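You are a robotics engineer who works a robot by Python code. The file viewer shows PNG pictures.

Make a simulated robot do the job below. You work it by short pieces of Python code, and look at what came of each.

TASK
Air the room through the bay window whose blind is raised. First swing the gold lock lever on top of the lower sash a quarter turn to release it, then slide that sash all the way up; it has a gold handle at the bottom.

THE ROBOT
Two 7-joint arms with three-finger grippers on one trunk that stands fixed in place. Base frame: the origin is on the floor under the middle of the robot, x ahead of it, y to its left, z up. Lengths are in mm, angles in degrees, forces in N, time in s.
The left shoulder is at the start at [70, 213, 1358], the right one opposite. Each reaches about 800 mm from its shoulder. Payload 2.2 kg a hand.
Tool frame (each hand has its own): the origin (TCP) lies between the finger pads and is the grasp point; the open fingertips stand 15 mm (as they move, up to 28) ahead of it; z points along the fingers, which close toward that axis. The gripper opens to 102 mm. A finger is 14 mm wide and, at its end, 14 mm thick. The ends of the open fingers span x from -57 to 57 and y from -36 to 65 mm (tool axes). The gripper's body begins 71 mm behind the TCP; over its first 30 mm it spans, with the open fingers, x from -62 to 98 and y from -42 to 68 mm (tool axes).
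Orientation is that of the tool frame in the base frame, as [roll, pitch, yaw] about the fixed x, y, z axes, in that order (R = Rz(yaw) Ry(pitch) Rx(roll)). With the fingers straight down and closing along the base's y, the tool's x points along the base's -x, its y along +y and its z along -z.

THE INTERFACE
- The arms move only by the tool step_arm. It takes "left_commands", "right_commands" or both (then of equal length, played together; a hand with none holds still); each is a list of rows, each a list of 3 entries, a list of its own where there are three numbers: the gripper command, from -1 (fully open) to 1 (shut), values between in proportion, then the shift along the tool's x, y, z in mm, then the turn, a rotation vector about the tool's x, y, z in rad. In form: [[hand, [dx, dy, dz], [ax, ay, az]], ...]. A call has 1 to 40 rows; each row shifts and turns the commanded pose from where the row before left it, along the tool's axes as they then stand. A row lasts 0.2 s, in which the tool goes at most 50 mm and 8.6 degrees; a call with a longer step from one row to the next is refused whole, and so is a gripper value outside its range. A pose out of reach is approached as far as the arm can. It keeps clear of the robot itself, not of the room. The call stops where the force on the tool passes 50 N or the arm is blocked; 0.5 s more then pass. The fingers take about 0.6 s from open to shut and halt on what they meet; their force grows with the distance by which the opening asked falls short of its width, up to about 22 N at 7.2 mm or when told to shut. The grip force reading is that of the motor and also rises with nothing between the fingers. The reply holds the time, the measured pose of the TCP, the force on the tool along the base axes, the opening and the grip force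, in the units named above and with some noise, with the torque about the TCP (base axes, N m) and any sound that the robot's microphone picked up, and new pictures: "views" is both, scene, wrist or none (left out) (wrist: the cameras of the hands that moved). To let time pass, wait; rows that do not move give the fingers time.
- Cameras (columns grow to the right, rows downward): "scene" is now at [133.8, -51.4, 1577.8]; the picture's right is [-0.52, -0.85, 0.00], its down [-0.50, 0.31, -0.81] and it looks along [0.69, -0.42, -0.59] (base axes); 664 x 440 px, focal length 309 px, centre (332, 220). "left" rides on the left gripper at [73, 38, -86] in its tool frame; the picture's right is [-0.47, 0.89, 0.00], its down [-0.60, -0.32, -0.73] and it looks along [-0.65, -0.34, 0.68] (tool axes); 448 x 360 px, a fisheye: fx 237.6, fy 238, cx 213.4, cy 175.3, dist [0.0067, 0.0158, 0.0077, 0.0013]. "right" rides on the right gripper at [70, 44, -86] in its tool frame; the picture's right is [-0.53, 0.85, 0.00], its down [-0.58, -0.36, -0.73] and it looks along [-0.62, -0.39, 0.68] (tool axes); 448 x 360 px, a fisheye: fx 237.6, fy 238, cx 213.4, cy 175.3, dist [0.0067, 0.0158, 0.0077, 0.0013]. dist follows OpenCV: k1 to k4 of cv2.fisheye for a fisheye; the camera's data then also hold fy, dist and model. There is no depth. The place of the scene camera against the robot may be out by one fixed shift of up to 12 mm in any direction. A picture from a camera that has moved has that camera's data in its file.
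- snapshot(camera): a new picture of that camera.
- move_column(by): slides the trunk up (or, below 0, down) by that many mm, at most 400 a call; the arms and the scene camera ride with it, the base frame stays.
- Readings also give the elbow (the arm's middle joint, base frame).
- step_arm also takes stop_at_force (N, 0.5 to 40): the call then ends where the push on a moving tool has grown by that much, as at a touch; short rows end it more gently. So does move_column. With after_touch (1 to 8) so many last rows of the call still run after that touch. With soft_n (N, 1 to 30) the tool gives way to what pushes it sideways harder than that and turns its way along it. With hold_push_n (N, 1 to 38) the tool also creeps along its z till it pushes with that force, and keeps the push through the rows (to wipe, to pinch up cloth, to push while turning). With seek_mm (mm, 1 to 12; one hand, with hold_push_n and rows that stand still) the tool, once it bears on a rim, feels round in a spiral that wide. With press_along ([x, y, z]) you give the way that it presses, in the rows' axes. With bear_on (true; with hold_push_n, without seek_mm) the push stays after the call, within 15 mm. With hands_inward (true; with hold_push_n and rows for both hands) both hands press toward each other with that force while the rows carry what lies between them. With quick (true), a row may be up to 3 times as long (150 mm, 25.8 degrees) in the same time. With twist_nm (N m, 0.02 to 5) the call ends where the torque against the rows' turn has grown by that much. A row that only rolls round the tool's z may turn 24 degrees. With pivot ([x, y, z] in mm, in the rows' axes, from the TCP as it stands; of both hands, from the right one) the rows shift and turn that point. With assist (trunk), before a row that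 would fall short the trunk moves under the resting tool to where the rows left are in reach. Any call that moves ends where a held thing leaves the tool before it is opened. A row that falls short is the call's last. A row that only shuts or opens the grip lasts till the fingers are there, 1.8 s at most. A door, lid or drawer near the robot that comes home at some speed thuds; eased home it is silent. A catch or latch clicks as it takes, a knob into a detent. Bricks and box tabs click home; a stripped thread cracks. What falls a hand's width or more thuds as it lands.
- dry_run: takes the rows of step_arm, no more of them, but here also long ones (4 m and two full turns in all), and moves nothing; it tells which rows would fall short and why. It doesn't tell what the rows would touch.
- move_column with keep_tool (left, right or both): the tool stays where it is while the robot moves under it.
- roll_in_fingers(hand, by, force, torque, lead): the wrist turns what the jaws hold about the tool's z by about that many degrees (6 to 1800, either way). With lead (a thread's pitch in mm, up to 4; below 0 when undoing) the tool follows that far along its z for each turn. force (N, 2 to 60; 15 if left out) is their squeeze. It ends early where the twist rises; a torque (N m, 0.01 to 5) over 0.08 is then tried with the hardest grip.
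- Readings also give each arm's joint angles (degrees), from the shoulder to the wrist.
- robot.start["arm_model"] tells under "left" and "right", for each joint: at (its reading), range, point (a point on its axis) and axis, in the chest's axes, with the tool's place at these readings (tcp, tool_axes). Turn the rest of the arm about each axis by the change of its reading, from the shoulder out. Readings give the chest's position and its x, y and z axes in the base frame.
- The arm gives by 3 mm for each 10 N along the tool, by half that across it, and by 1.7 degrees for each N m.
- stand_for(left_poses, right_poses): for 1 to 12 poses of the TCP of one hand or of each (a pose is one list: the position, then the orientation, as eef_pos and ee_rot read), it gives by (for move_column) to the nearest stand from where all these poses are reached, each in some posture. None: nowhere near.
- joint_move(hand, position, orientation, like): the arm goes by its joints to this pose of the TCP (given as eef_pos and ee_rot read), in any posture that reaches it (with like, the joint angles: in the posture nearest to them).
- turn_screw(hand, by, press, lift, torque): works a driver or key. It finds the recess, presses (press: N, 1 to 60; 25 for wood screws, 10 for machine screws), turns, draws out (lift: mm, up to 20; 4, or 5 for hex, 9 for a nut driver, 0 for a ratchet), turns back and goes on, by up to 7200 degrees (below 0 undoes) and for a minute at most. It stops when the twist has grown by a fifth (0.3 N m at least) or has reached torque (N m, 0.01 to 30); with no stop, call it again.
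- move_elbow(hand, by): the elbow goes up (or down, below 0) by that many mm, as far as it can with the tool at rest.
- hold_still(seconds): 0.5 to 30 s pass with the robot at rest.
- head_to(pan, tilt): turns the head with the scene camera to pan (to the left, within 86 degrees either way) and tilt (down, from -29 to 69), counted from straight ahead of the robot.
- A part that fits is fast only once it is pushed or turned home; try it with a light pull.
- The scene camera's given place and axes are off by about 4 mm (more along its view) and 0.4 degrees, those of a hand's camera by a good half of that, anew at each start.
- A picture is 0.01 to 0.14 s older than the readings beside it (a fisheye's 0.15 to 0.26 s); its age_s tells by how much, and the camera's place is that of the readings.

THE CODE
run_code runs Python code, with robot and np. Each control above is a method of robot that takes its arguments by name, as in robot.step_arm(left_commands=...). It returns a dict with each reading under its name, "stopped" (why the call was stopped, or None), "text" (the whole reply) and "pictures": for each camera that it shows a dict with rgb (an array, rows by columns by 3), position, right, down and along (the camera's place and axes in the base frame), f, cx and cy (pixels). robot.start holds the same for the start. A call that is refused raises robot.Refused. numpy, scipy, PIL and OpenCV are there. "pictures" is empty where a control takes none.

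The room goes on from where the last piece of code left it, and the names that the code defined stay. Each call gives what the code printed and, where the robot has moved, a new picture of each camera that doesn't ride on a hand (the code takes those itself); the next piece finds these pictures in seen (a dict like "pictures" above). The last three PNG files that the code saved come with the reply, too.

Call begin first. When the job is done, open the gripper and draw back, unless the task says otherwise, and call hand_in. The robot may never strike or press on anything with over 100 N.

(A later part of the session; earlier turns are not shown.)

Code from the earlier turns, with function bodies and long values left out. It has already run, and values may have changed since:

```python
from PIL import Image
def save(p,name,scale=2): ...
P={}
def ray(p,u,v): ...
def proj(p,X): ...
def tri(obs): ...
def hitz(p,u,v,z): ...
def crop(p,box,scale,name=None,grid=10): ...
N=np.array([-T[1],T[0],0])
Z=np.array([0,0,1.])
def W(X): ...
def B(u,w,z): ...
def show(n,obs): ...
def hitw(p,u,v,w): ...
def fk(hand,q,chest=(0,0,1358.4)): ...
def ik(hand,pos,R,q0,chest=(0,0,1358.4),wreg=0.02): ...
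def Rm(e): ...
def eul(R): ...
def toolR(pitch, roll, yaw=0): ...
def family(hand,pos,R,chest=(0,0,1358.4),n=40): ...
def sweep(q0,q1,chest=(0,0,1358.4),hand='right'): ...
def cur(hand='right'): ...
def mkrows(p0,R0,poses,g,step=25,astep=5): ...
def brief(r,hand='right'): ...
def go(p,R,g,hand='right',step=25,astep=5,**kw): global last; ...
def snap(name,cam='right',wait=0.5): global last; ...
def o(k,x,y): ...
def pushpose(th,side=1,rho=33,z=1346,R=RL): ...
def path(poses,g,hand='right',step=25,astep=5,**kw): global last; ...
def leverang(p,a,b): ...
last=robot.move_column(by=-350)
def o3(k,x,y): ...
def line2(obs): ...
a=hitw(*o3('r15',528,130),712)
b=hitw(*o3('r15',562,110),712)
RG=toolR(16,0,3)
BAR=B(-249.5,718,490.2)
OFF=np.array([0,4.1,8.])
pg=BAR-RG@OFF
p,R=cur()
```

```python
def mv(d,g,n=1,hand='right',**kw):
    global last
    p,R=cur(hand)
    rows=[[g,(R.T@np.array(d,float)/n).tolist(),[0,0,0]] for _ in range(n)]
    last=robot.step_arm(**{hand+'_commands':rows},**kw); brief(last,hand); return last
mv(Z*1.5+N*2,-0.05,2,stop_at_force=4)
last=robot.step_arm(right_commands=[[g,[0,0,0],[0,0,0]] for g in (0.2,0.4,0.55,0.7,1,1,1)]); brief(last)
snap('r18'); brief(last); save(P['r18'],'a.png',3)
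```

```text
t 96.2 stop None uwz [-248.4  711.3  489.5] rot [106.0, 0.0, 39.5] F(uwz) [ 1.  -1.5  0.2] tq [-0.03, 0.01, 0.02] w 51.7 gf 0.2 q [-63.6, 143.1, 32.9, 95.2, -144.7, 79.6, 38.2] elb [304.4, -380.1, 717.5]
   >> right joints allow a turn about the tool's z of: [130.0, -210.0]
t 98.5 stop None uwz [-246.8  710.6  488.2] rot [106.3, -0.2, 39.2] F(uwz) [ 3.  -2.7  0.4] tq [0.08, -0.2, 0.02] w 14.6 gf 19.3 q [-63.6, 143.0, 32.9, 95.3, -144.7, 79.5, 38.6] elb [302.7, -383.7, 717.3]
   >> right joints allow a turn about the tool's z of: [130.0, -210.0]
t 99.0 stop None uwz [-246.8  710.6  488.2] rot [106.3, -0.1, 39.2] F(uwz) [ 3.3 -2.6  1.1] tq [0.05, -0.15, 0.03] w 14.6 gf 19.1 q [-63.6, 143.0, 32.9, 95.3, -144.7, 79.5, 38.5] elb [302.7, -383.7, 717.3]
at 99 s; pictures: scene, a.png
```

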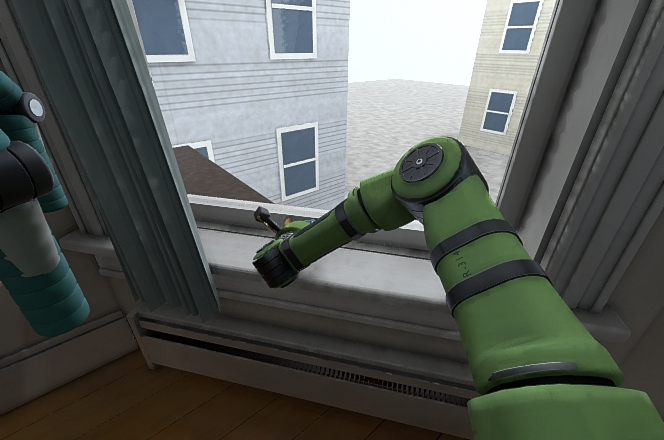

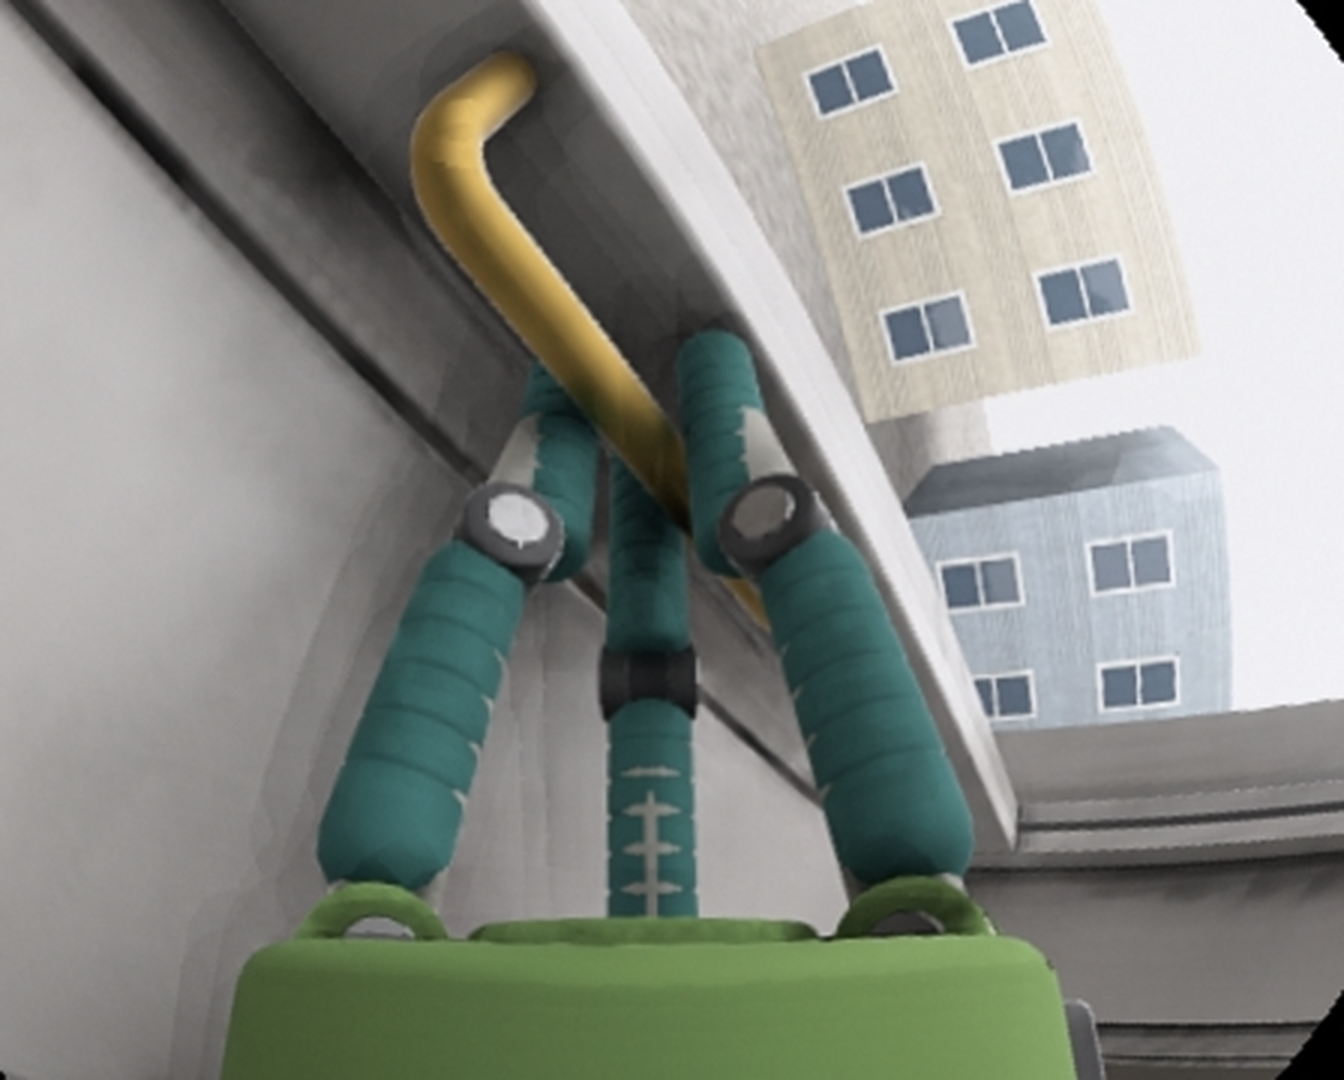

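```python
mv(Z*40,1,16,stop_at_force=30)
snap('r19'); brief(last); save(P['r19'],'a.png',3)
```

```text
t 102.6 stop None uwz [-247.3  711.1  523.2] rot [106.9, -0.3, 39.3] F(uwz) [  2.5  -3.6 -17.4] tq [0.18, 0.02, 0.0] w 14.4 gf 19.1 q [-58.9, 141.1, 34.7, 97.1, -142.5, 80.1, 33.4] elb [292.7, -389.2, 736.3]
   >> right joints allow a turn about the tool's z of: [140.0, -210.0]
t 103.1 stop None uwz [-247.3  711.1  523.2] rot [106.9, -0.3, 39.3] F(uwz) [  1.7  -3.2 -16.9] tq [0.21, -0.02, -0.02] w 14.4 gf 19.2 q [-58.9, 141.1, 34.7, 97.1, -142.5, 80.2, 33.4] elb [292.7, -389.2, 736.3]
at 103 s; pictures: scene, a.png
```

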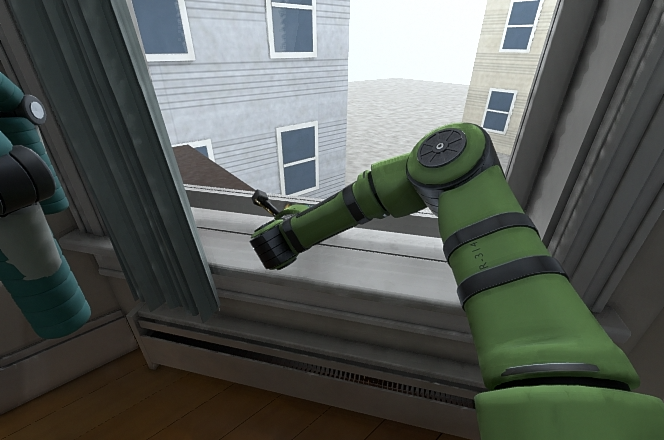

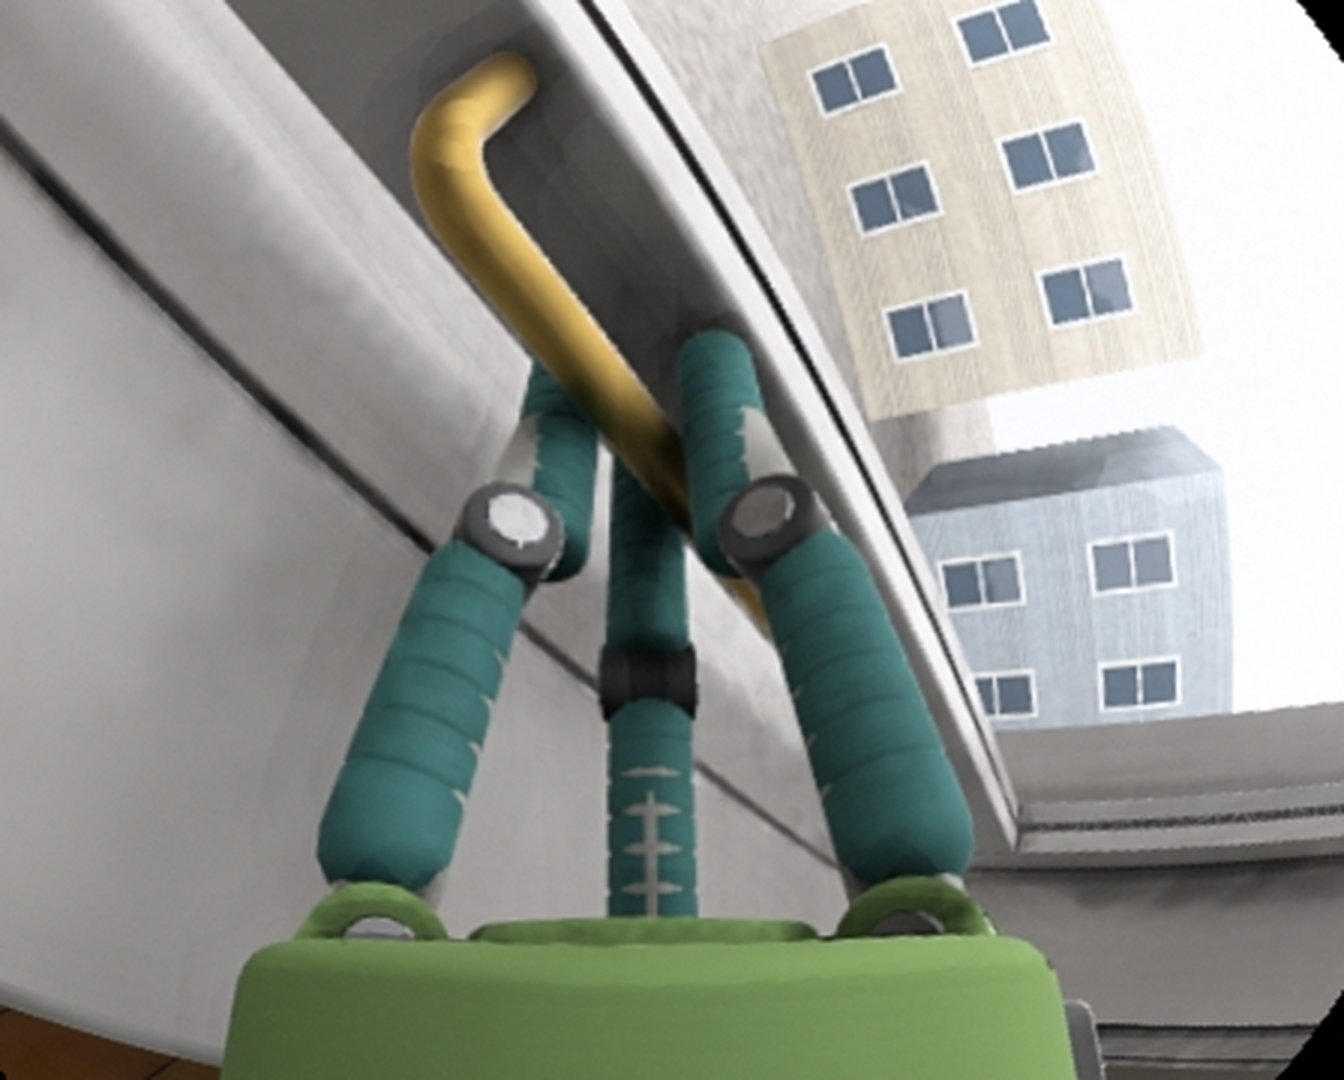

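```python
r=mv(Z*80,1,20,stop_at_force=12)
if not r['stopped']:
    last=robot.move_column(by=250,stop_at_force=12); brief(last)
snap('r20'); brief(last); save(P['r20'],'a.png',2)
print(last['trunk travel left (down, up)'])
```

```text
t 107.6 stop None uwz [-246.2  710.4  606.2] rot [106.6, -0.3, 39.3] F(uwz) [ -1.5  -3.7 -17.1] tq [0.09, 0.06, -0.04] w 14.4 gf 19.2 q [-48.4, 140.5, 35.7, 97.3, -135.8, 79.7, 23.6] elb [266.2, -392.3, 773.5]
   >> right joints allow a turn about the tool's z of: [160.0, -200.0]
t 123.7 stop None uwz [-246.7  711.4  855.4] rot [106.6, -0.4, 39.3] F(uwz) [ -1.5  -4.6 -17.2] tq [0.12, 0.03, -0.03] w 14.4 gf 19.1 q [-48.7, 140.0, 36.4, 97.5, -136.3, 80.2, 23.2] elb [266.2, -393.3, 1021.7]
t 124.2 stop None uwz [-246.7  711.4  855.4] rot [106.6, -0.4, 39.3] F(uwz) [ -0.3  -4.1 -17.8] tq [0.14, -0.01, -0.01] w 14.4 gf 19.0 q [-48.7, 140.0, 36.4, 97.5, -136.3, 80.2, 23.2] elb [266.2, -393.3, 1021.7]
[-415.0, 525.0]
at 124 s; pictures: scene, a.png
```

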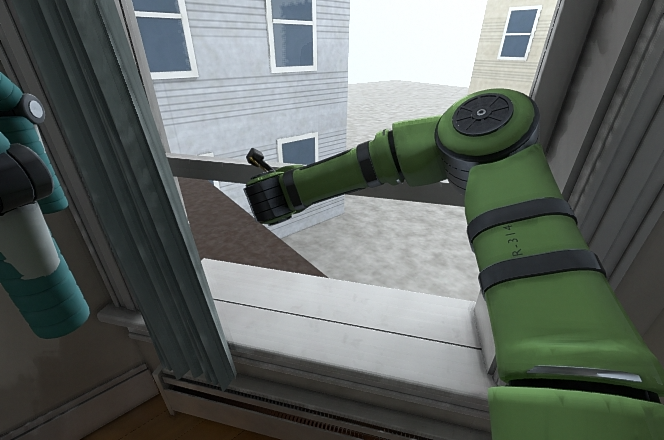

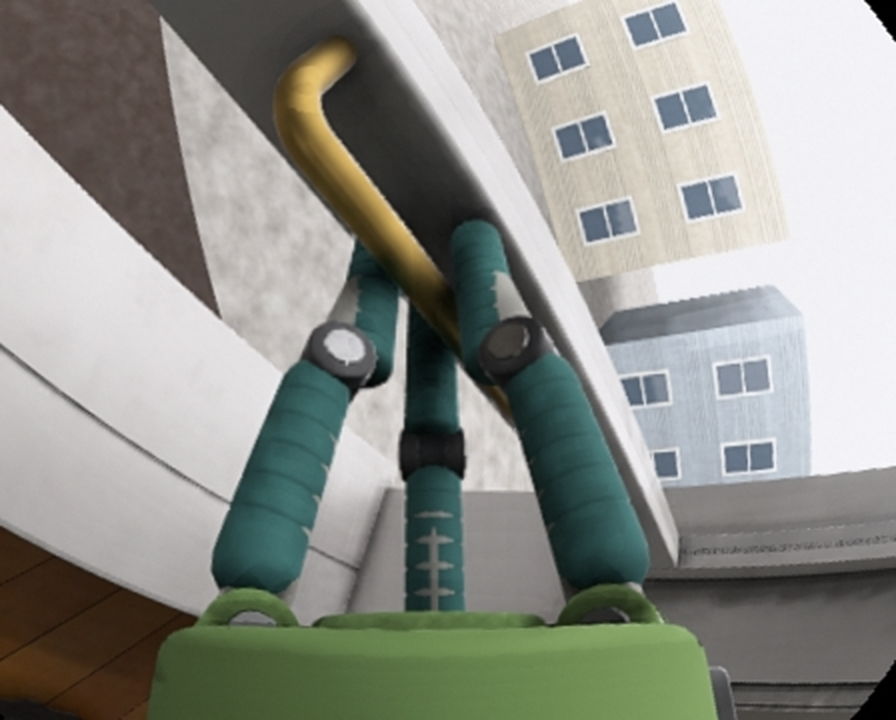

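```python
last=robot.move_column(by=300,stop_at_force=10); brief(last)
snap('r21'); brief(last); save(P['r21'],'a.png',2)
print(last['trunk travel left (down, up)'])
r=robot.head_to(pan=-42,tilt=-15); P['s10']=r['pictures']['scene']; save(P['s10'],'b.png')
```

```text
t 134.0 stop the force on the tool changed by as much as was asked; the commanded pose is now the measured one uwz [-247.6  711.9  988.1] rot [107.2, -0.2, 39.2] F(uwz) [ -2.9   1.3 -16.6] tq [0.09, 0.02, -0.07] w 14.4 gf 19.0 q [-48.6, 140.0, 36.1, 97.6, -135.7, 79.9, 23.3] elb [264.9, -394.3, 1154.6]
   >> stopped: the force on the tool changed by as much as was asked; the commanded pose is now the measured one
t 134.6 stop None uwz [-247.6  711.9  988.1] rot [107.2, -0.2, 39.2] F(uwz) [ -3.3   1.3 -16.7] tq [0.09, 0.0, 0.03] w 14.4 gf 18.7 q [-48.5, 140.0, 36.2, 97.7, -135.7, 79.9, 23.4] elb [267.0, -393.9, 1156.6]
[-552.0, 388.0]
at 136 s; pictures: scene, a.png, b.png
```

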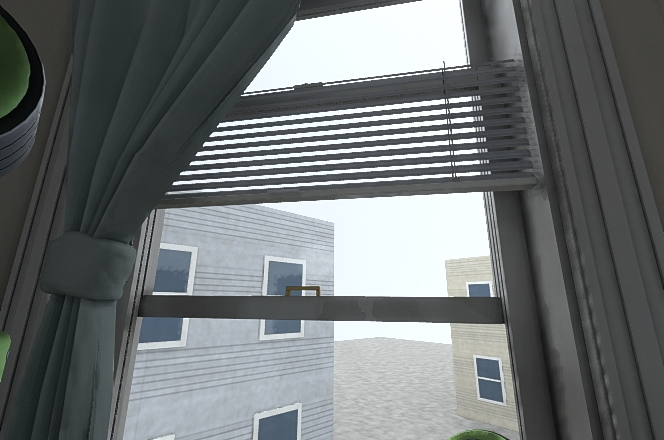

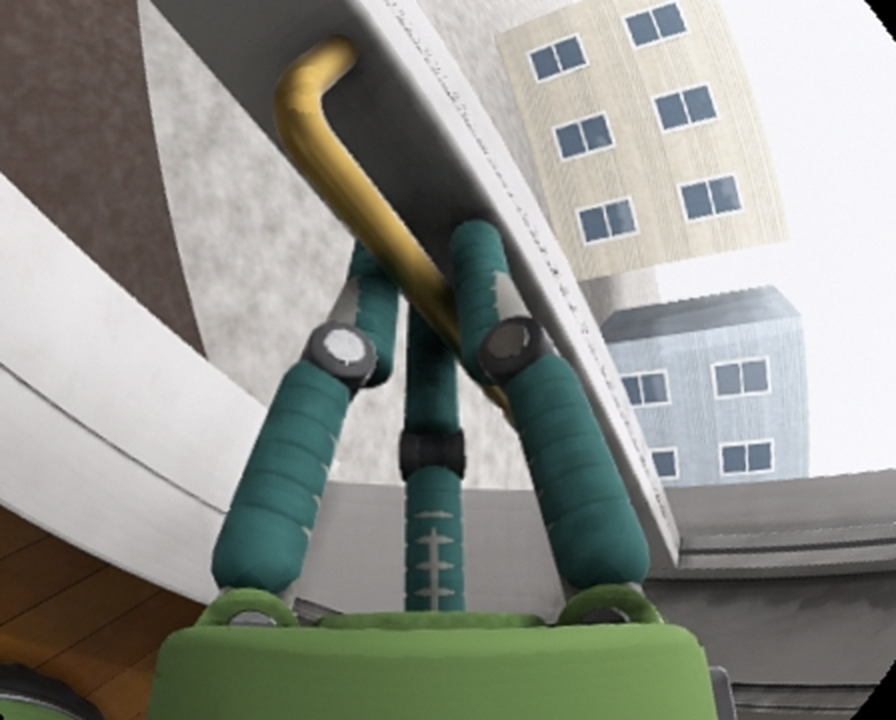

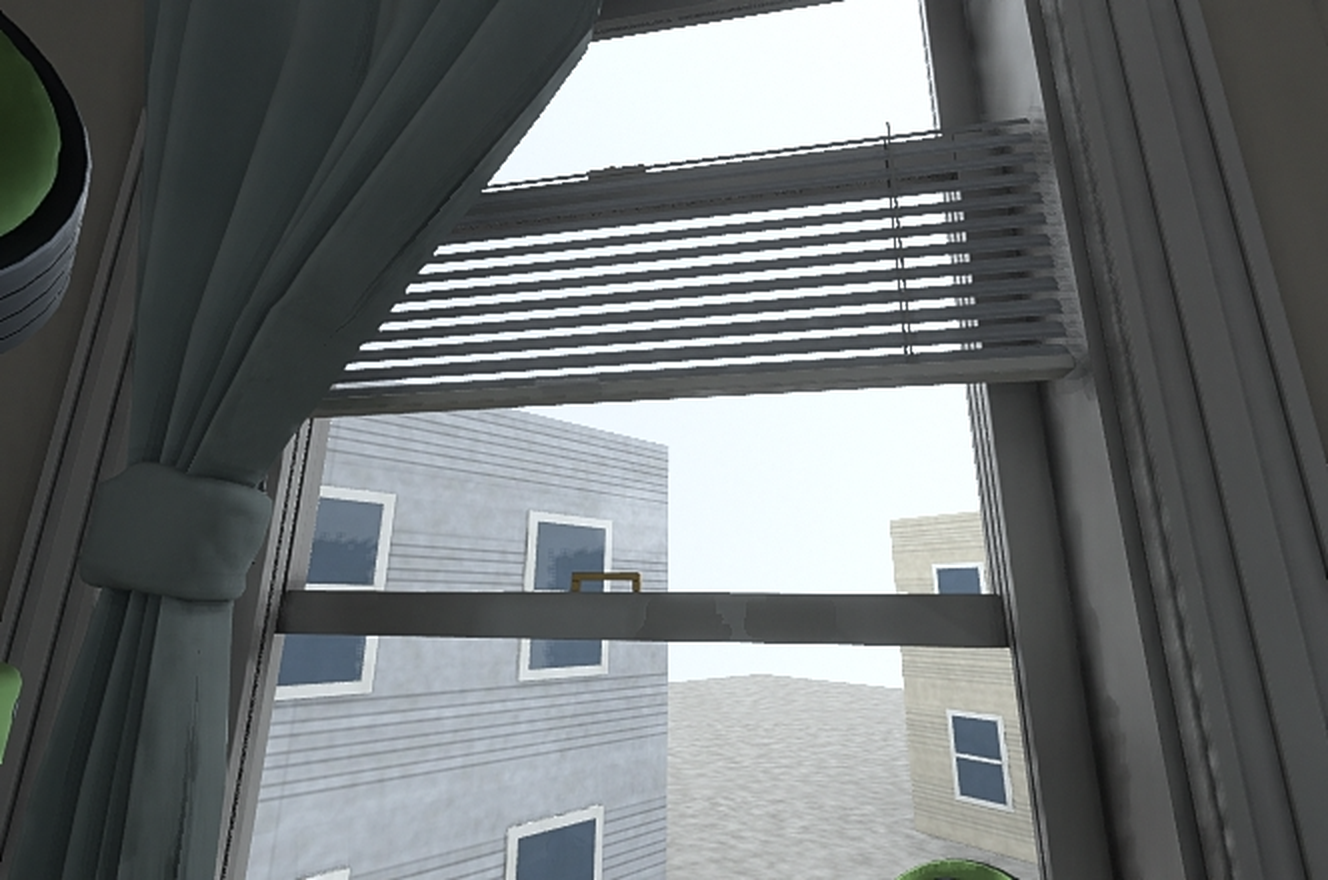

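```python
for i in range(4):
    mv(Z*1.5,1,2)
    last=robot.hold_still(seconds=0.6); print('   mean F',W(last['right_mean force']),'z',last['right_eef_pos'][2])
    if last['right_mean force'][2]<-32: break
snap('r22',wait=0); save(P['r22'],'a.png',2)
r=robot.snapshot(camera='scene'); P['s11']=r['pictures']['scene']
a=crop(P['s10'],(240,60,400,130),8); b=crop(P['s11'],(240,60,400,130),8)
M=Image.new('RGB',(1280,1120));M.paste(a,(0,0));M.paste(b,(0,560));M.save('b.png')
```

```text
t 136.6 stop None uwz [-247.6  711.9  988.1] rot [107.2, -0.2, 39.2] F(uwz) [ -3.2   1.1 -18.2] tq [0.06, -0.05, 0.0] w 14.4 gf 18.8 q [-48.5, 140.0, 36.2, 97.7, -135.7, 79.9, 23.4] elb [267.0, -393.9, 1156.6]
   >> right joints allow a turn about the tool's z of: [160.0, -200.0]
   mean F [ -2.3   0.5 -18.4] z 988.1
t 137.7 stop None uwz [-247.6  711.9  988.1] rot [107.2, -0.2, 39.2] F(uwz) [ -1.7   0.1 -19.5] tq [0.09, -0.05, -0.02] w 14.4 gf 18.7 q [-48.5, 140.0, 36.1, 97.7, -135.7, 79.9, 23.4] elb [267.0, -393.9, 1156.6]
   >> right joints allow a turn about the tool's z of: [160.0, -200.0]
   mean F [ -2.6   0.4 -20.3] z 988.1
t 138.9 stop None uwz [-247.6  711.9  988.1] rot [107.3, -0.2, 39.2] F(uwz) [ -2.9   0.  -22.5] tq [0.08, -0.1, 0.0] w 14.4 gf 19.1 q [-48.4, 140.0, 36.1, 97.8, -135.5, 79.9, 23.3] elb [266.2, -394.3, 1155.5]
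   >> right joints allow a turn about the tool's z of: [160.0, -200.0]
   mean F [ -2.5  -0.3 -23. ] z 988.1
t 140.0 stop None uwz [-247.6  711.9  988.1] rot [107.6, -0.3, 39.3] F(uwz) [ -2.9  -1.  -24.2] tq [0.14, -0.1, 0.03] w 14.4 gf 18.7 q [-48.3, 139.9, 36.1, 97.8, -135.4, 79.9, 23.2] elb [266.2, -394.3, 1155.5]
   >> right joints allow a turn about the tool's z of: [160.0, -200.0]
   mean F [ -2.3  -1.2 -24.7] z 988.1
at 141 s; pictures: scene, a.png, b.png
```

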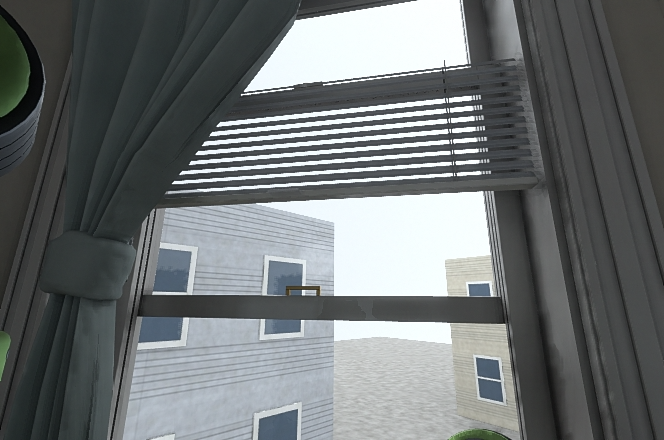

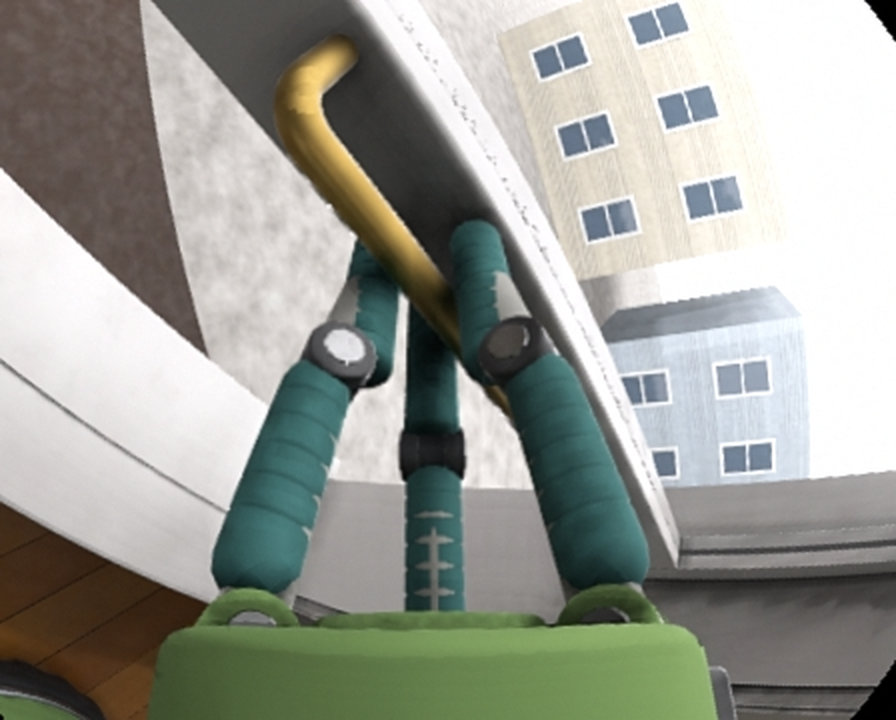

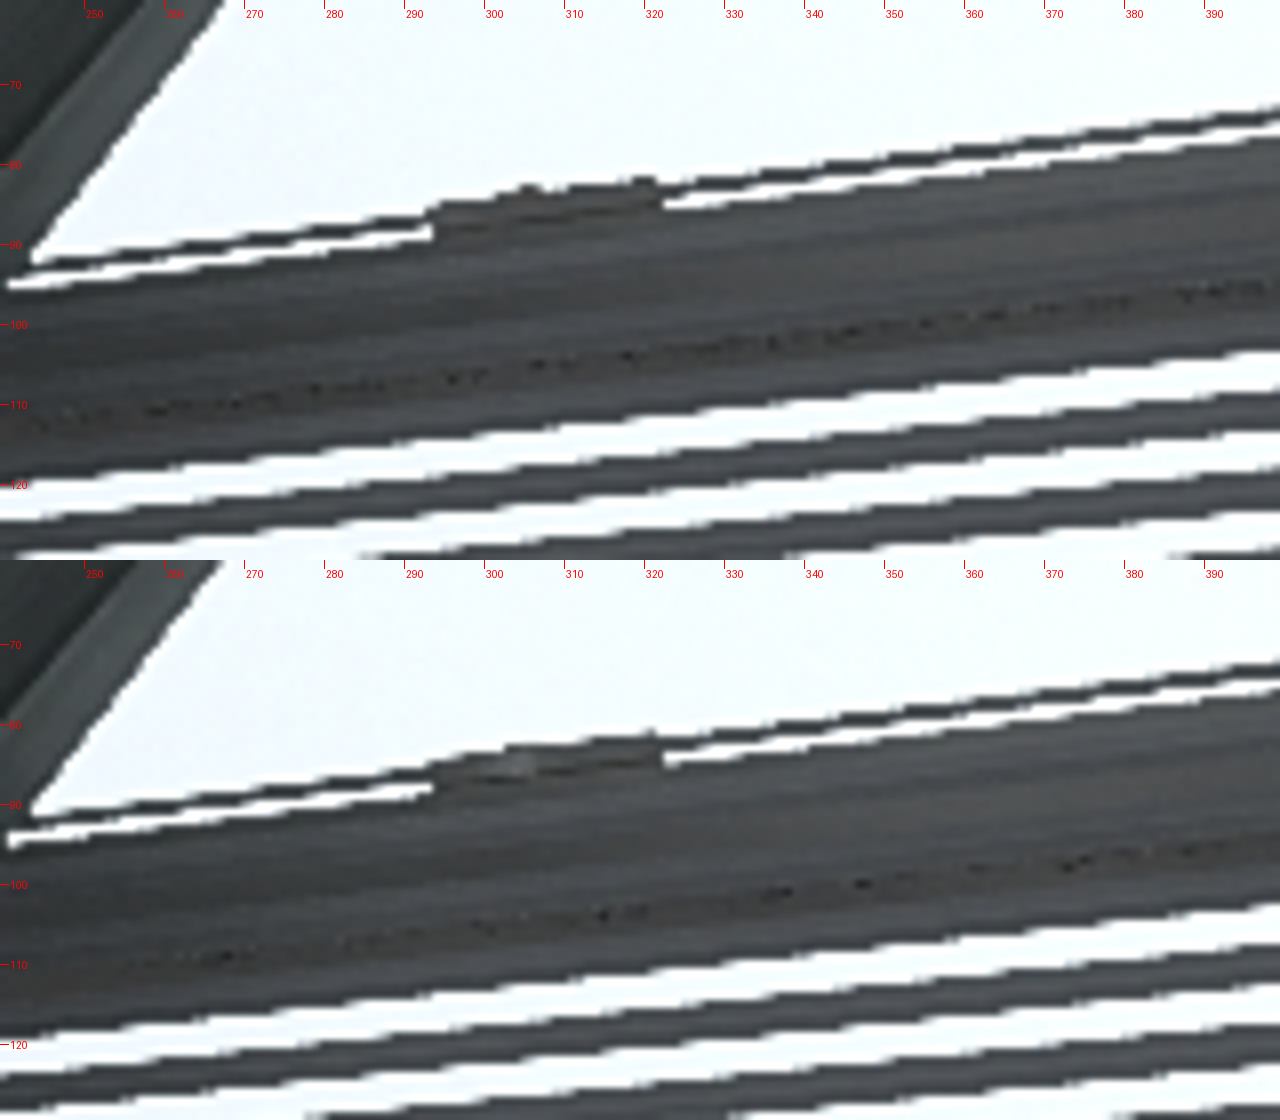

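```python
for i in range(5):
    mv(Z*1.8,1,2)
    last=robot.hold_still(seconds=0.5); print('   mean F',W(last['right_mean force']),'z',last['right_eef_pos'][2])
    if last['right_mean force'][2]<-32: break
```

```text
t 141.2 stop None uwz [-247.7  711.9  988.2] rot [107.7, -0.1, 39.4] F(uwz) [ -1.9  -2.9 -27.1] tq [0.2, -0.12, -0.02] w 14.4 gf 18.8 q [-48.2, 139.9, 36.2, 97.7, -135.1, 79.7, 22.9] elb [266.2, -394.3, 1155.5]
   >> right joints allow a turn about the tool's z of: [160.0, -200.0]
   mean F [ -1.8  -3.3 -27.9] z 988.2
t 142.3 stop None uwz [-247.7  711.9  988.2] rot [107.8, -0.1, 39.4] F(uwz) [ -2.6  -2.3 -29.5] tq [0.21, -0.1, -0.05] w 14.4 gf 18.9 q [-48.0, 139.9, 36.2, 97.8, -134.9, 79.8, 22.8] elb [265.7, -396.8, 1158.7]
   >> right joints allow a turn about the tool's z of: [160.0, -200.0]
   mean F [ -2.7  -2.3 -30. ] z 988.2
t 143.3 stop None uwz [-247.7  711.9  988.2] rot [107.9, -0.2, 39.4] F(uwz) [ -2.5  -3.5 -31.6] tq [0.26, -0.13, 0.04] w 14.4 gf 19.2 q [-47.9, 139.9, 36.2, 97.8, -134.7, 79.7, 22.7] elb [265.7, -396.8, 1158.7]
   >> right joints allow a turn about the tool's z of: [160.0, -200.0]
   mean F [ -2.8  -2.8 -32.6] z 988.2
at 144 s; pictures: scene
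```

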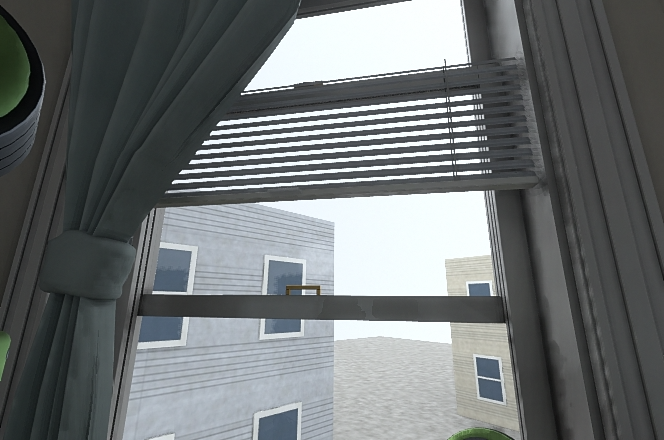

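```python
for i in range(14):
    f=last['right_mean force'][2]
    if f>-2.5: break
    d=min(4,max(1,-f/3))
    p,R=cur()
    last=robot.step_arm(right_commands=[[1,(R.T@(-Z*d/2)).tolist(),[0,0,0]]]*2)
    last=robot.hold_still(seconds=0.5); print(round(d,1),'mean F',W(last['right_mean force']),'z',last['right_eef_pos'][2])
brief(last)
```

```text
4 mean F [ -2.5  -1.3 -28.1] z 988.2
4 mean F [ -3.   -0.3 -22.6] z 988.1
4 mean F [ -2.9   1.  -17. ] z 988.1
4 mean F [-2.5  3.1 -9.1] z 988.0
3.0 mean F [-2.6  4.2 -5.1] z 988.0
1.7 mean F [-2.2  4.3 -3.7] z 988.0
1.2 mean F [-1.9  3.2 -1. ] z 987.9
t 151.7 stop None uwz [-247.7  711.8  987.9] rot [106.2, -0.5, 39.3] F(uwz) [-1.8  4.  -1.9] tq [0.05, 0.13, 0.03] w 14.4 gf 19.1 q [-49.1, 140.3, 35.7, 97.4, -136.7, 79.9, 24.4] elb [270.0, -393.0, 1155.4]
at 152 s; pictures: scene
```

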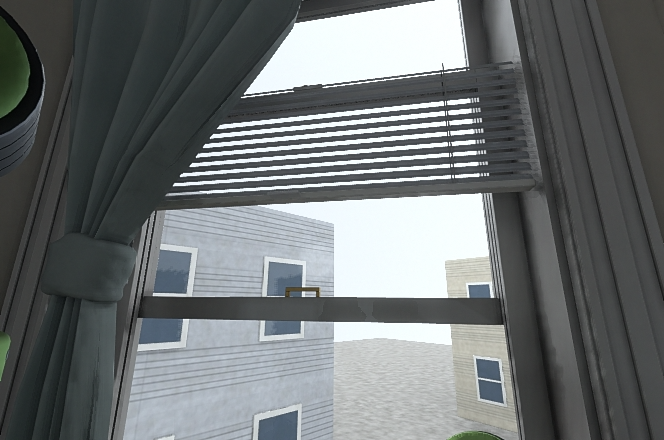

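```python
last=robot.step_arm(right_commands=[[g,[0,0,0],[0,0,0]] for g in (0.6,0.4,0.2,-0.05,-0.05,-0.05)]); brief(last)
snap('r23',wait=1); save(P['r23'],'a.png',2)
p,R=cur()
go(p-R[:,2]*45,R,-0.05,step=5,stop_at_force=6)
go(B(-225,600,1015),toolR(16,0,12),-0.05,step=15)
last=robot.step_arm(right_commands=[[-1,[0,0,0],[0,0,0]]]*4)
snap('r24',wait=8); brief(last); save(P['r24'],'b.png',3)
r=robot.head_to(pan=-40,tilt=25); P['s12']=r['pictures']['scene']; save(P['s12'],'c.png')
print(proj(P['r24'],B(-191.6,723.3,990.3))*3,proj(P['r24'],B(-249.5,718,990.2))*3,proj(P['r24'],B(-307,723.3,990.3))*3)
```

```text
t 154.3 stop None uwz [-245.6  708.   988.8] rot [106.1, -0.8, 39.3] F(uwz) [-0.3 -0.   0. ] tq [-0.01, 0.03, -0.02] w 51.0 gf 0.1 q [-48.8, 140.5, 35.3, 97.7, -136.6, 80.0, 24.8] elb [269.7, -391.0, 1157.9]
   >> right joints allow a turn about the tool's z of: [160.0, -200.0]
t 157.6 stop None uwz [-244.   665.7  991.3] rot [106.9, 0.0, 39.4] F(uwz) [-0.3  0.3 -1. ] tq [-0.02, 0.02, 0.01] w 51.0 gf 0.0 q [-47.1, 140.5, 38.4, 105.8, -134.4, 87.4, 26.3] elb [263.8, -393.2, 1165.6]
   >> right joints allow a turn about the tool's z of: [160.0, -200.0]
t 159.1 stop None uwz [-223.1  600.5 1016.3] rot [105.9, -0.2, 48.8] F(uwz) [-0.4  0.2  0.2] tq [-0.01, 0.03, 0.02] w 51.0 gf 0.0 q [-36.4, 135.1, 37.9, 125.1, -136.0, 90.7, 26.6] elb [222.1, -415.2, 1181.4]
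   >> right joints allow a turn about the tool's z of: [160.0, -200.0]
t 168.4 stop None uwz [-223.7  598.2 1017.9] rot [105.9, -0.2, 48.8] F(uwz) [-0.   0.1  0. ] tq [0.01, 0.03, 0.01] w 99.3 gf 0.1 q [-36.5, 135.2, 37.9, 125.0, -135.9, 90.7, 26.7] elb [222.7, -411.8, 1185.1]
[742.57683808 339.62366275] [656.05363073 191.12866563] [569.44742891  25.98617514]
at 170 s; pictures: scene, a.png, b.png, c.png
```

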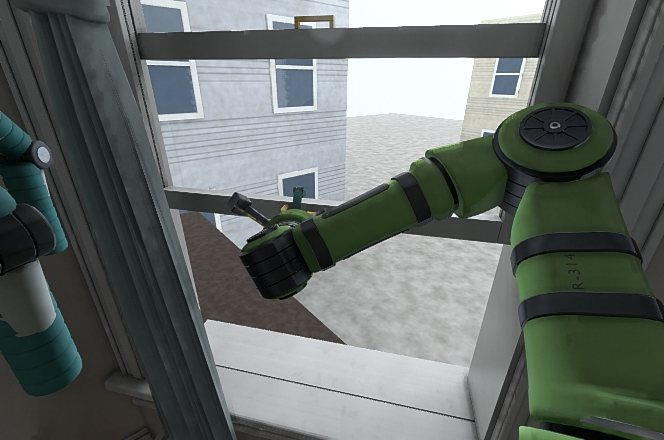

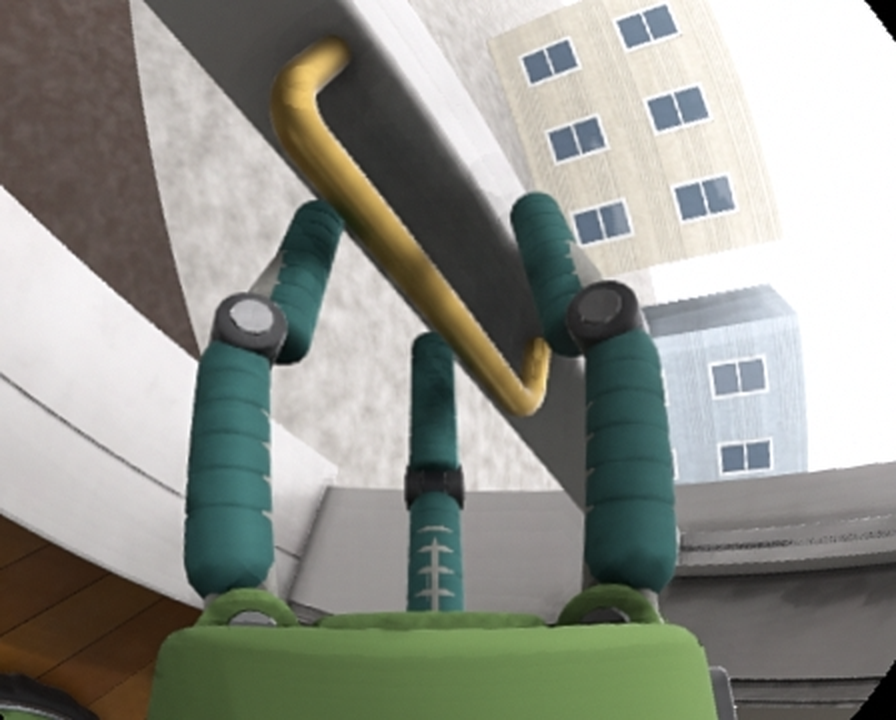

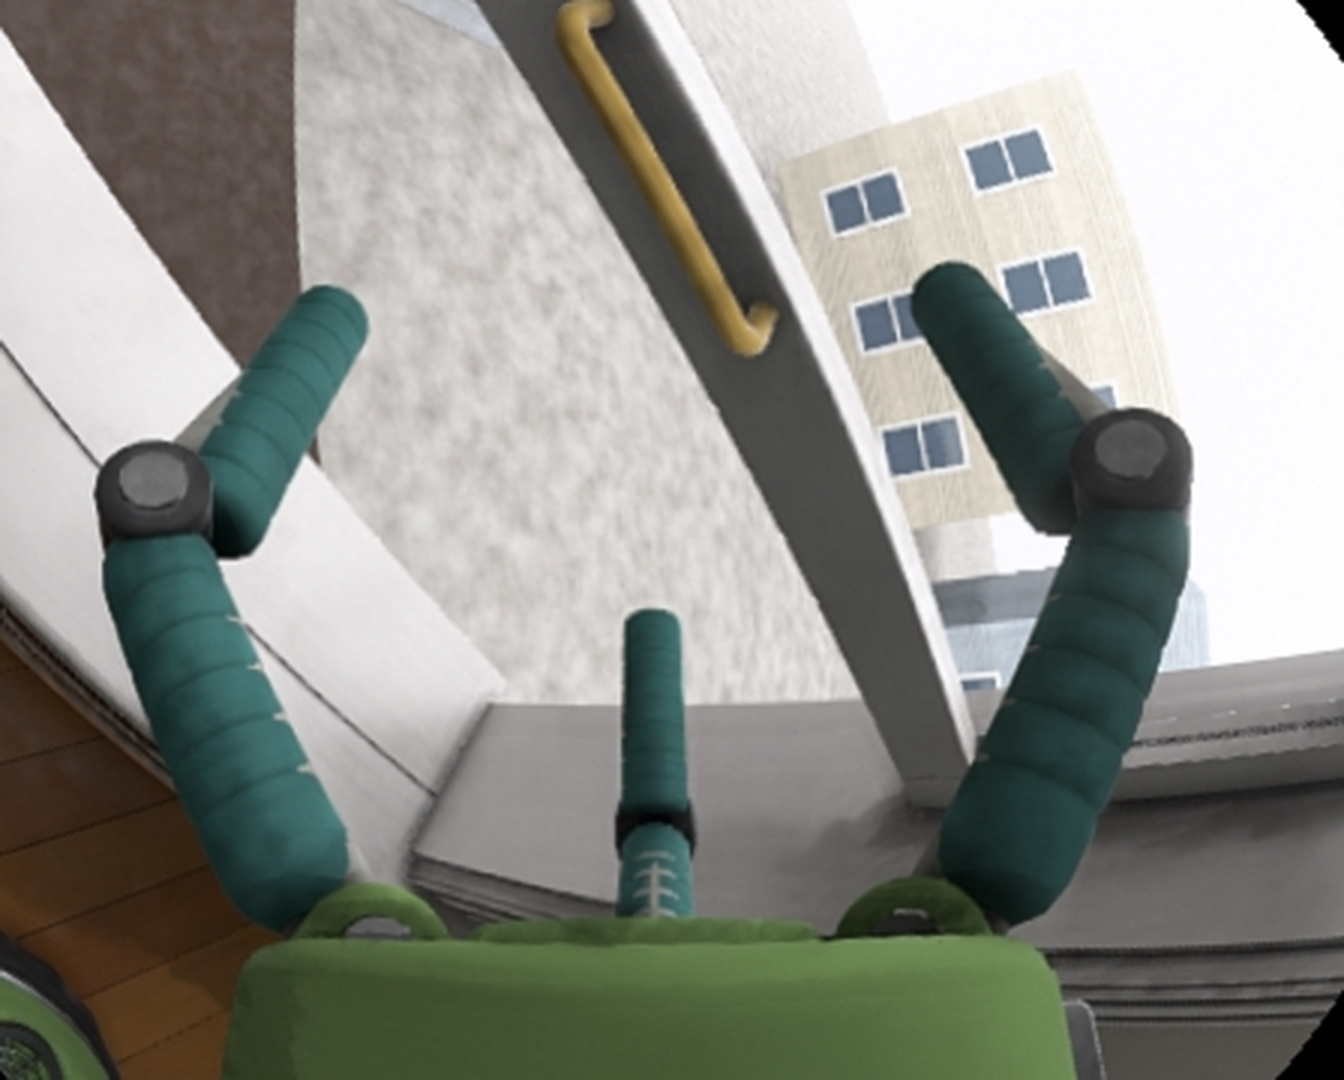

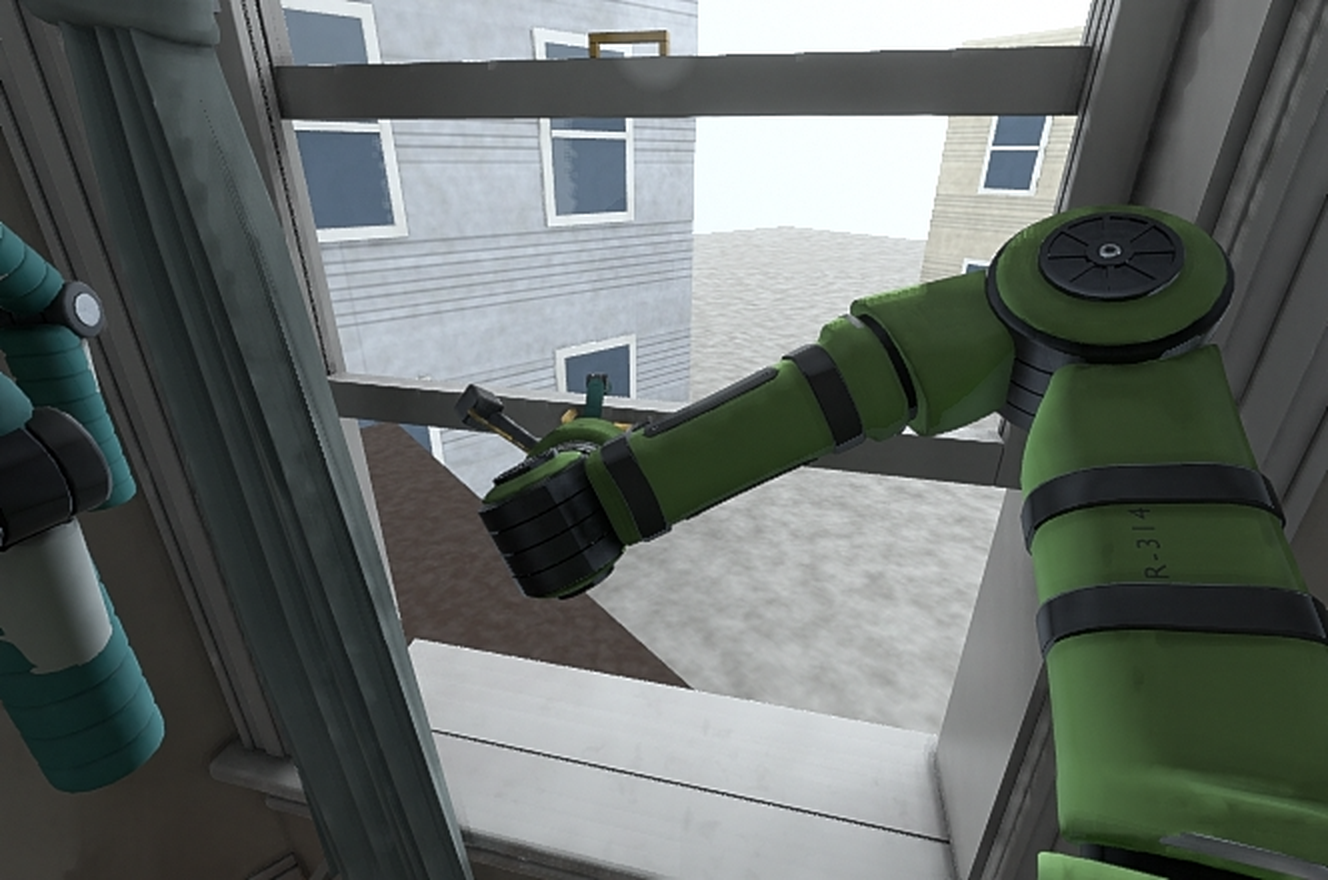

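```python
Rb=toolR(50,0,15); pb=B(-190,490,1000)
p0,R0=cur(); rows=mkrows(p0,R0,[(pb,Rb)],-1,15,4)
d=robot.dry_run(right_commands=rows); print(d['text'])
q,e=ik('right',pb,Rb,np.array(last['right_joint angles']),np.array(last['chest position'])); print(q.round(0),e,fk('right',q,np.array(last['chest position']))[2][3])
if e<1:
    go(pb,Rb,-1,step=15,astep=4)
last=robot.hold_still(seconds=3)
r=robot.head_to(pan=-38,tilt=15); P['s13']=r['pictures']['scene']; save(P['s13'],'a.png')
print(proj(P['s13'],B(-249.5,718,990.2))*2)
```

```text
every row is in reach
[-30. 130.  53. 128. -93.  90.  14.] 0.00556568887838527 [ 188.97079328 -429.39841299 1188.61717971]
t 172.2 stop None uwz [-191.5  490.6  999. ] rot [139.8, -0.4, 51.7] F(uwz) [-0.1 -0.8  0.5] tq [0.0, 0.02, -0.03] w 99.3 gf 0.2 q [-28.5, 130.8, 52.0, 127.5, -92.3, 88.8, 14.0] elb [189.5, -428.5, 1193.0]
   >> right joints allow a turn about the tool's z of: [160.0, -180.0]
[644.68631778 542.49563102]
at 176 s; pictures: scene, a.png
```

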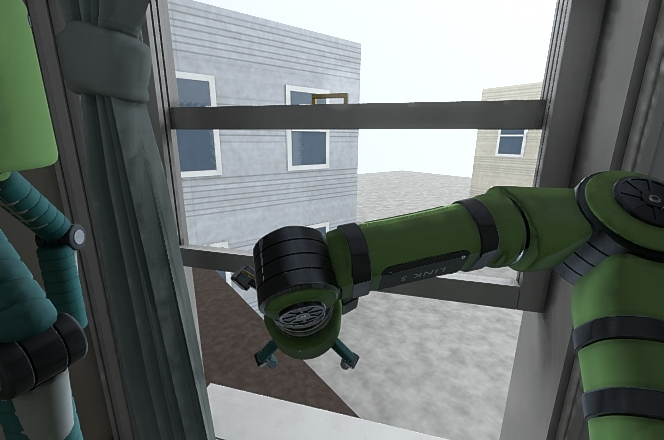

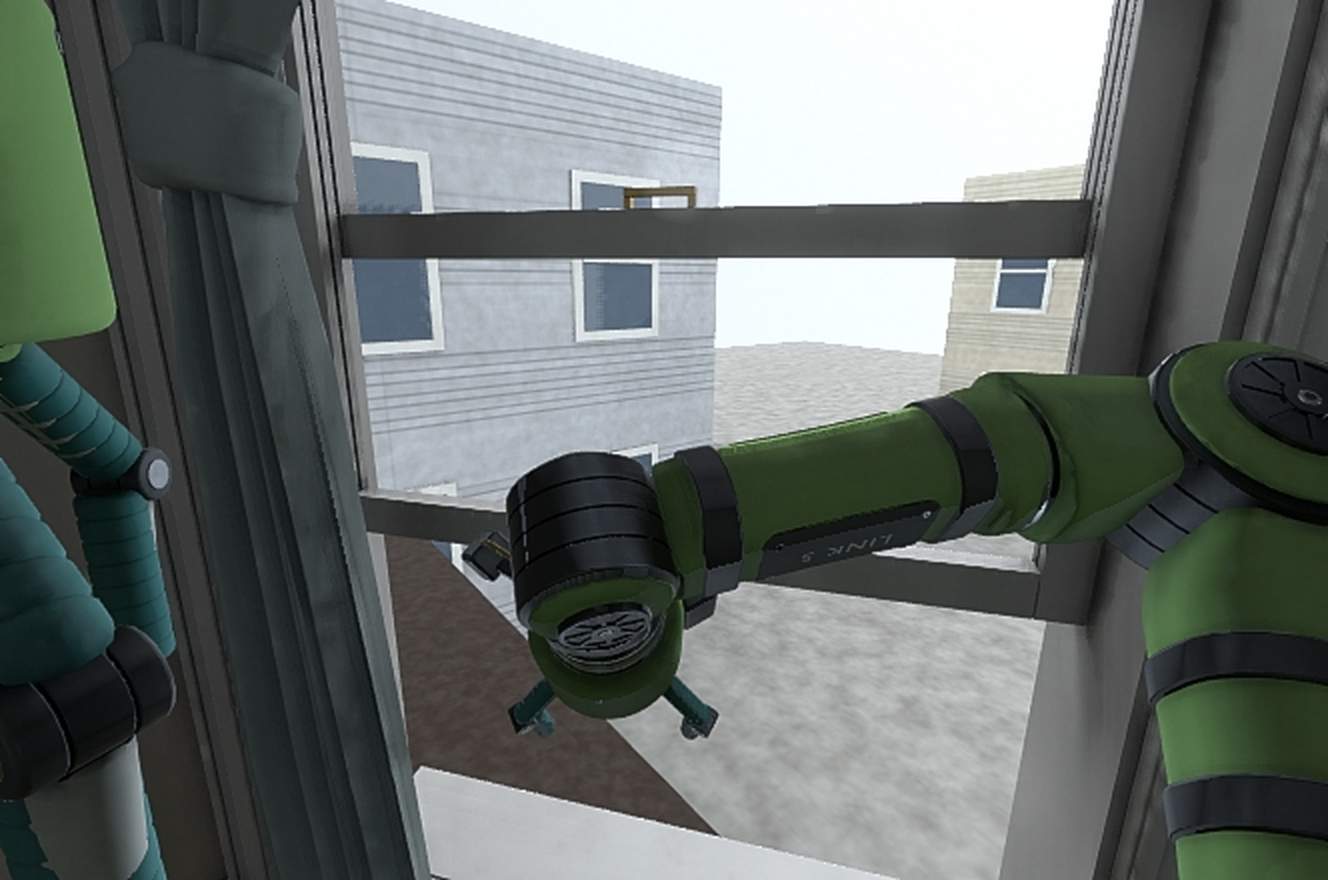

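Request:
hand_in()

```text
Handed in.
```

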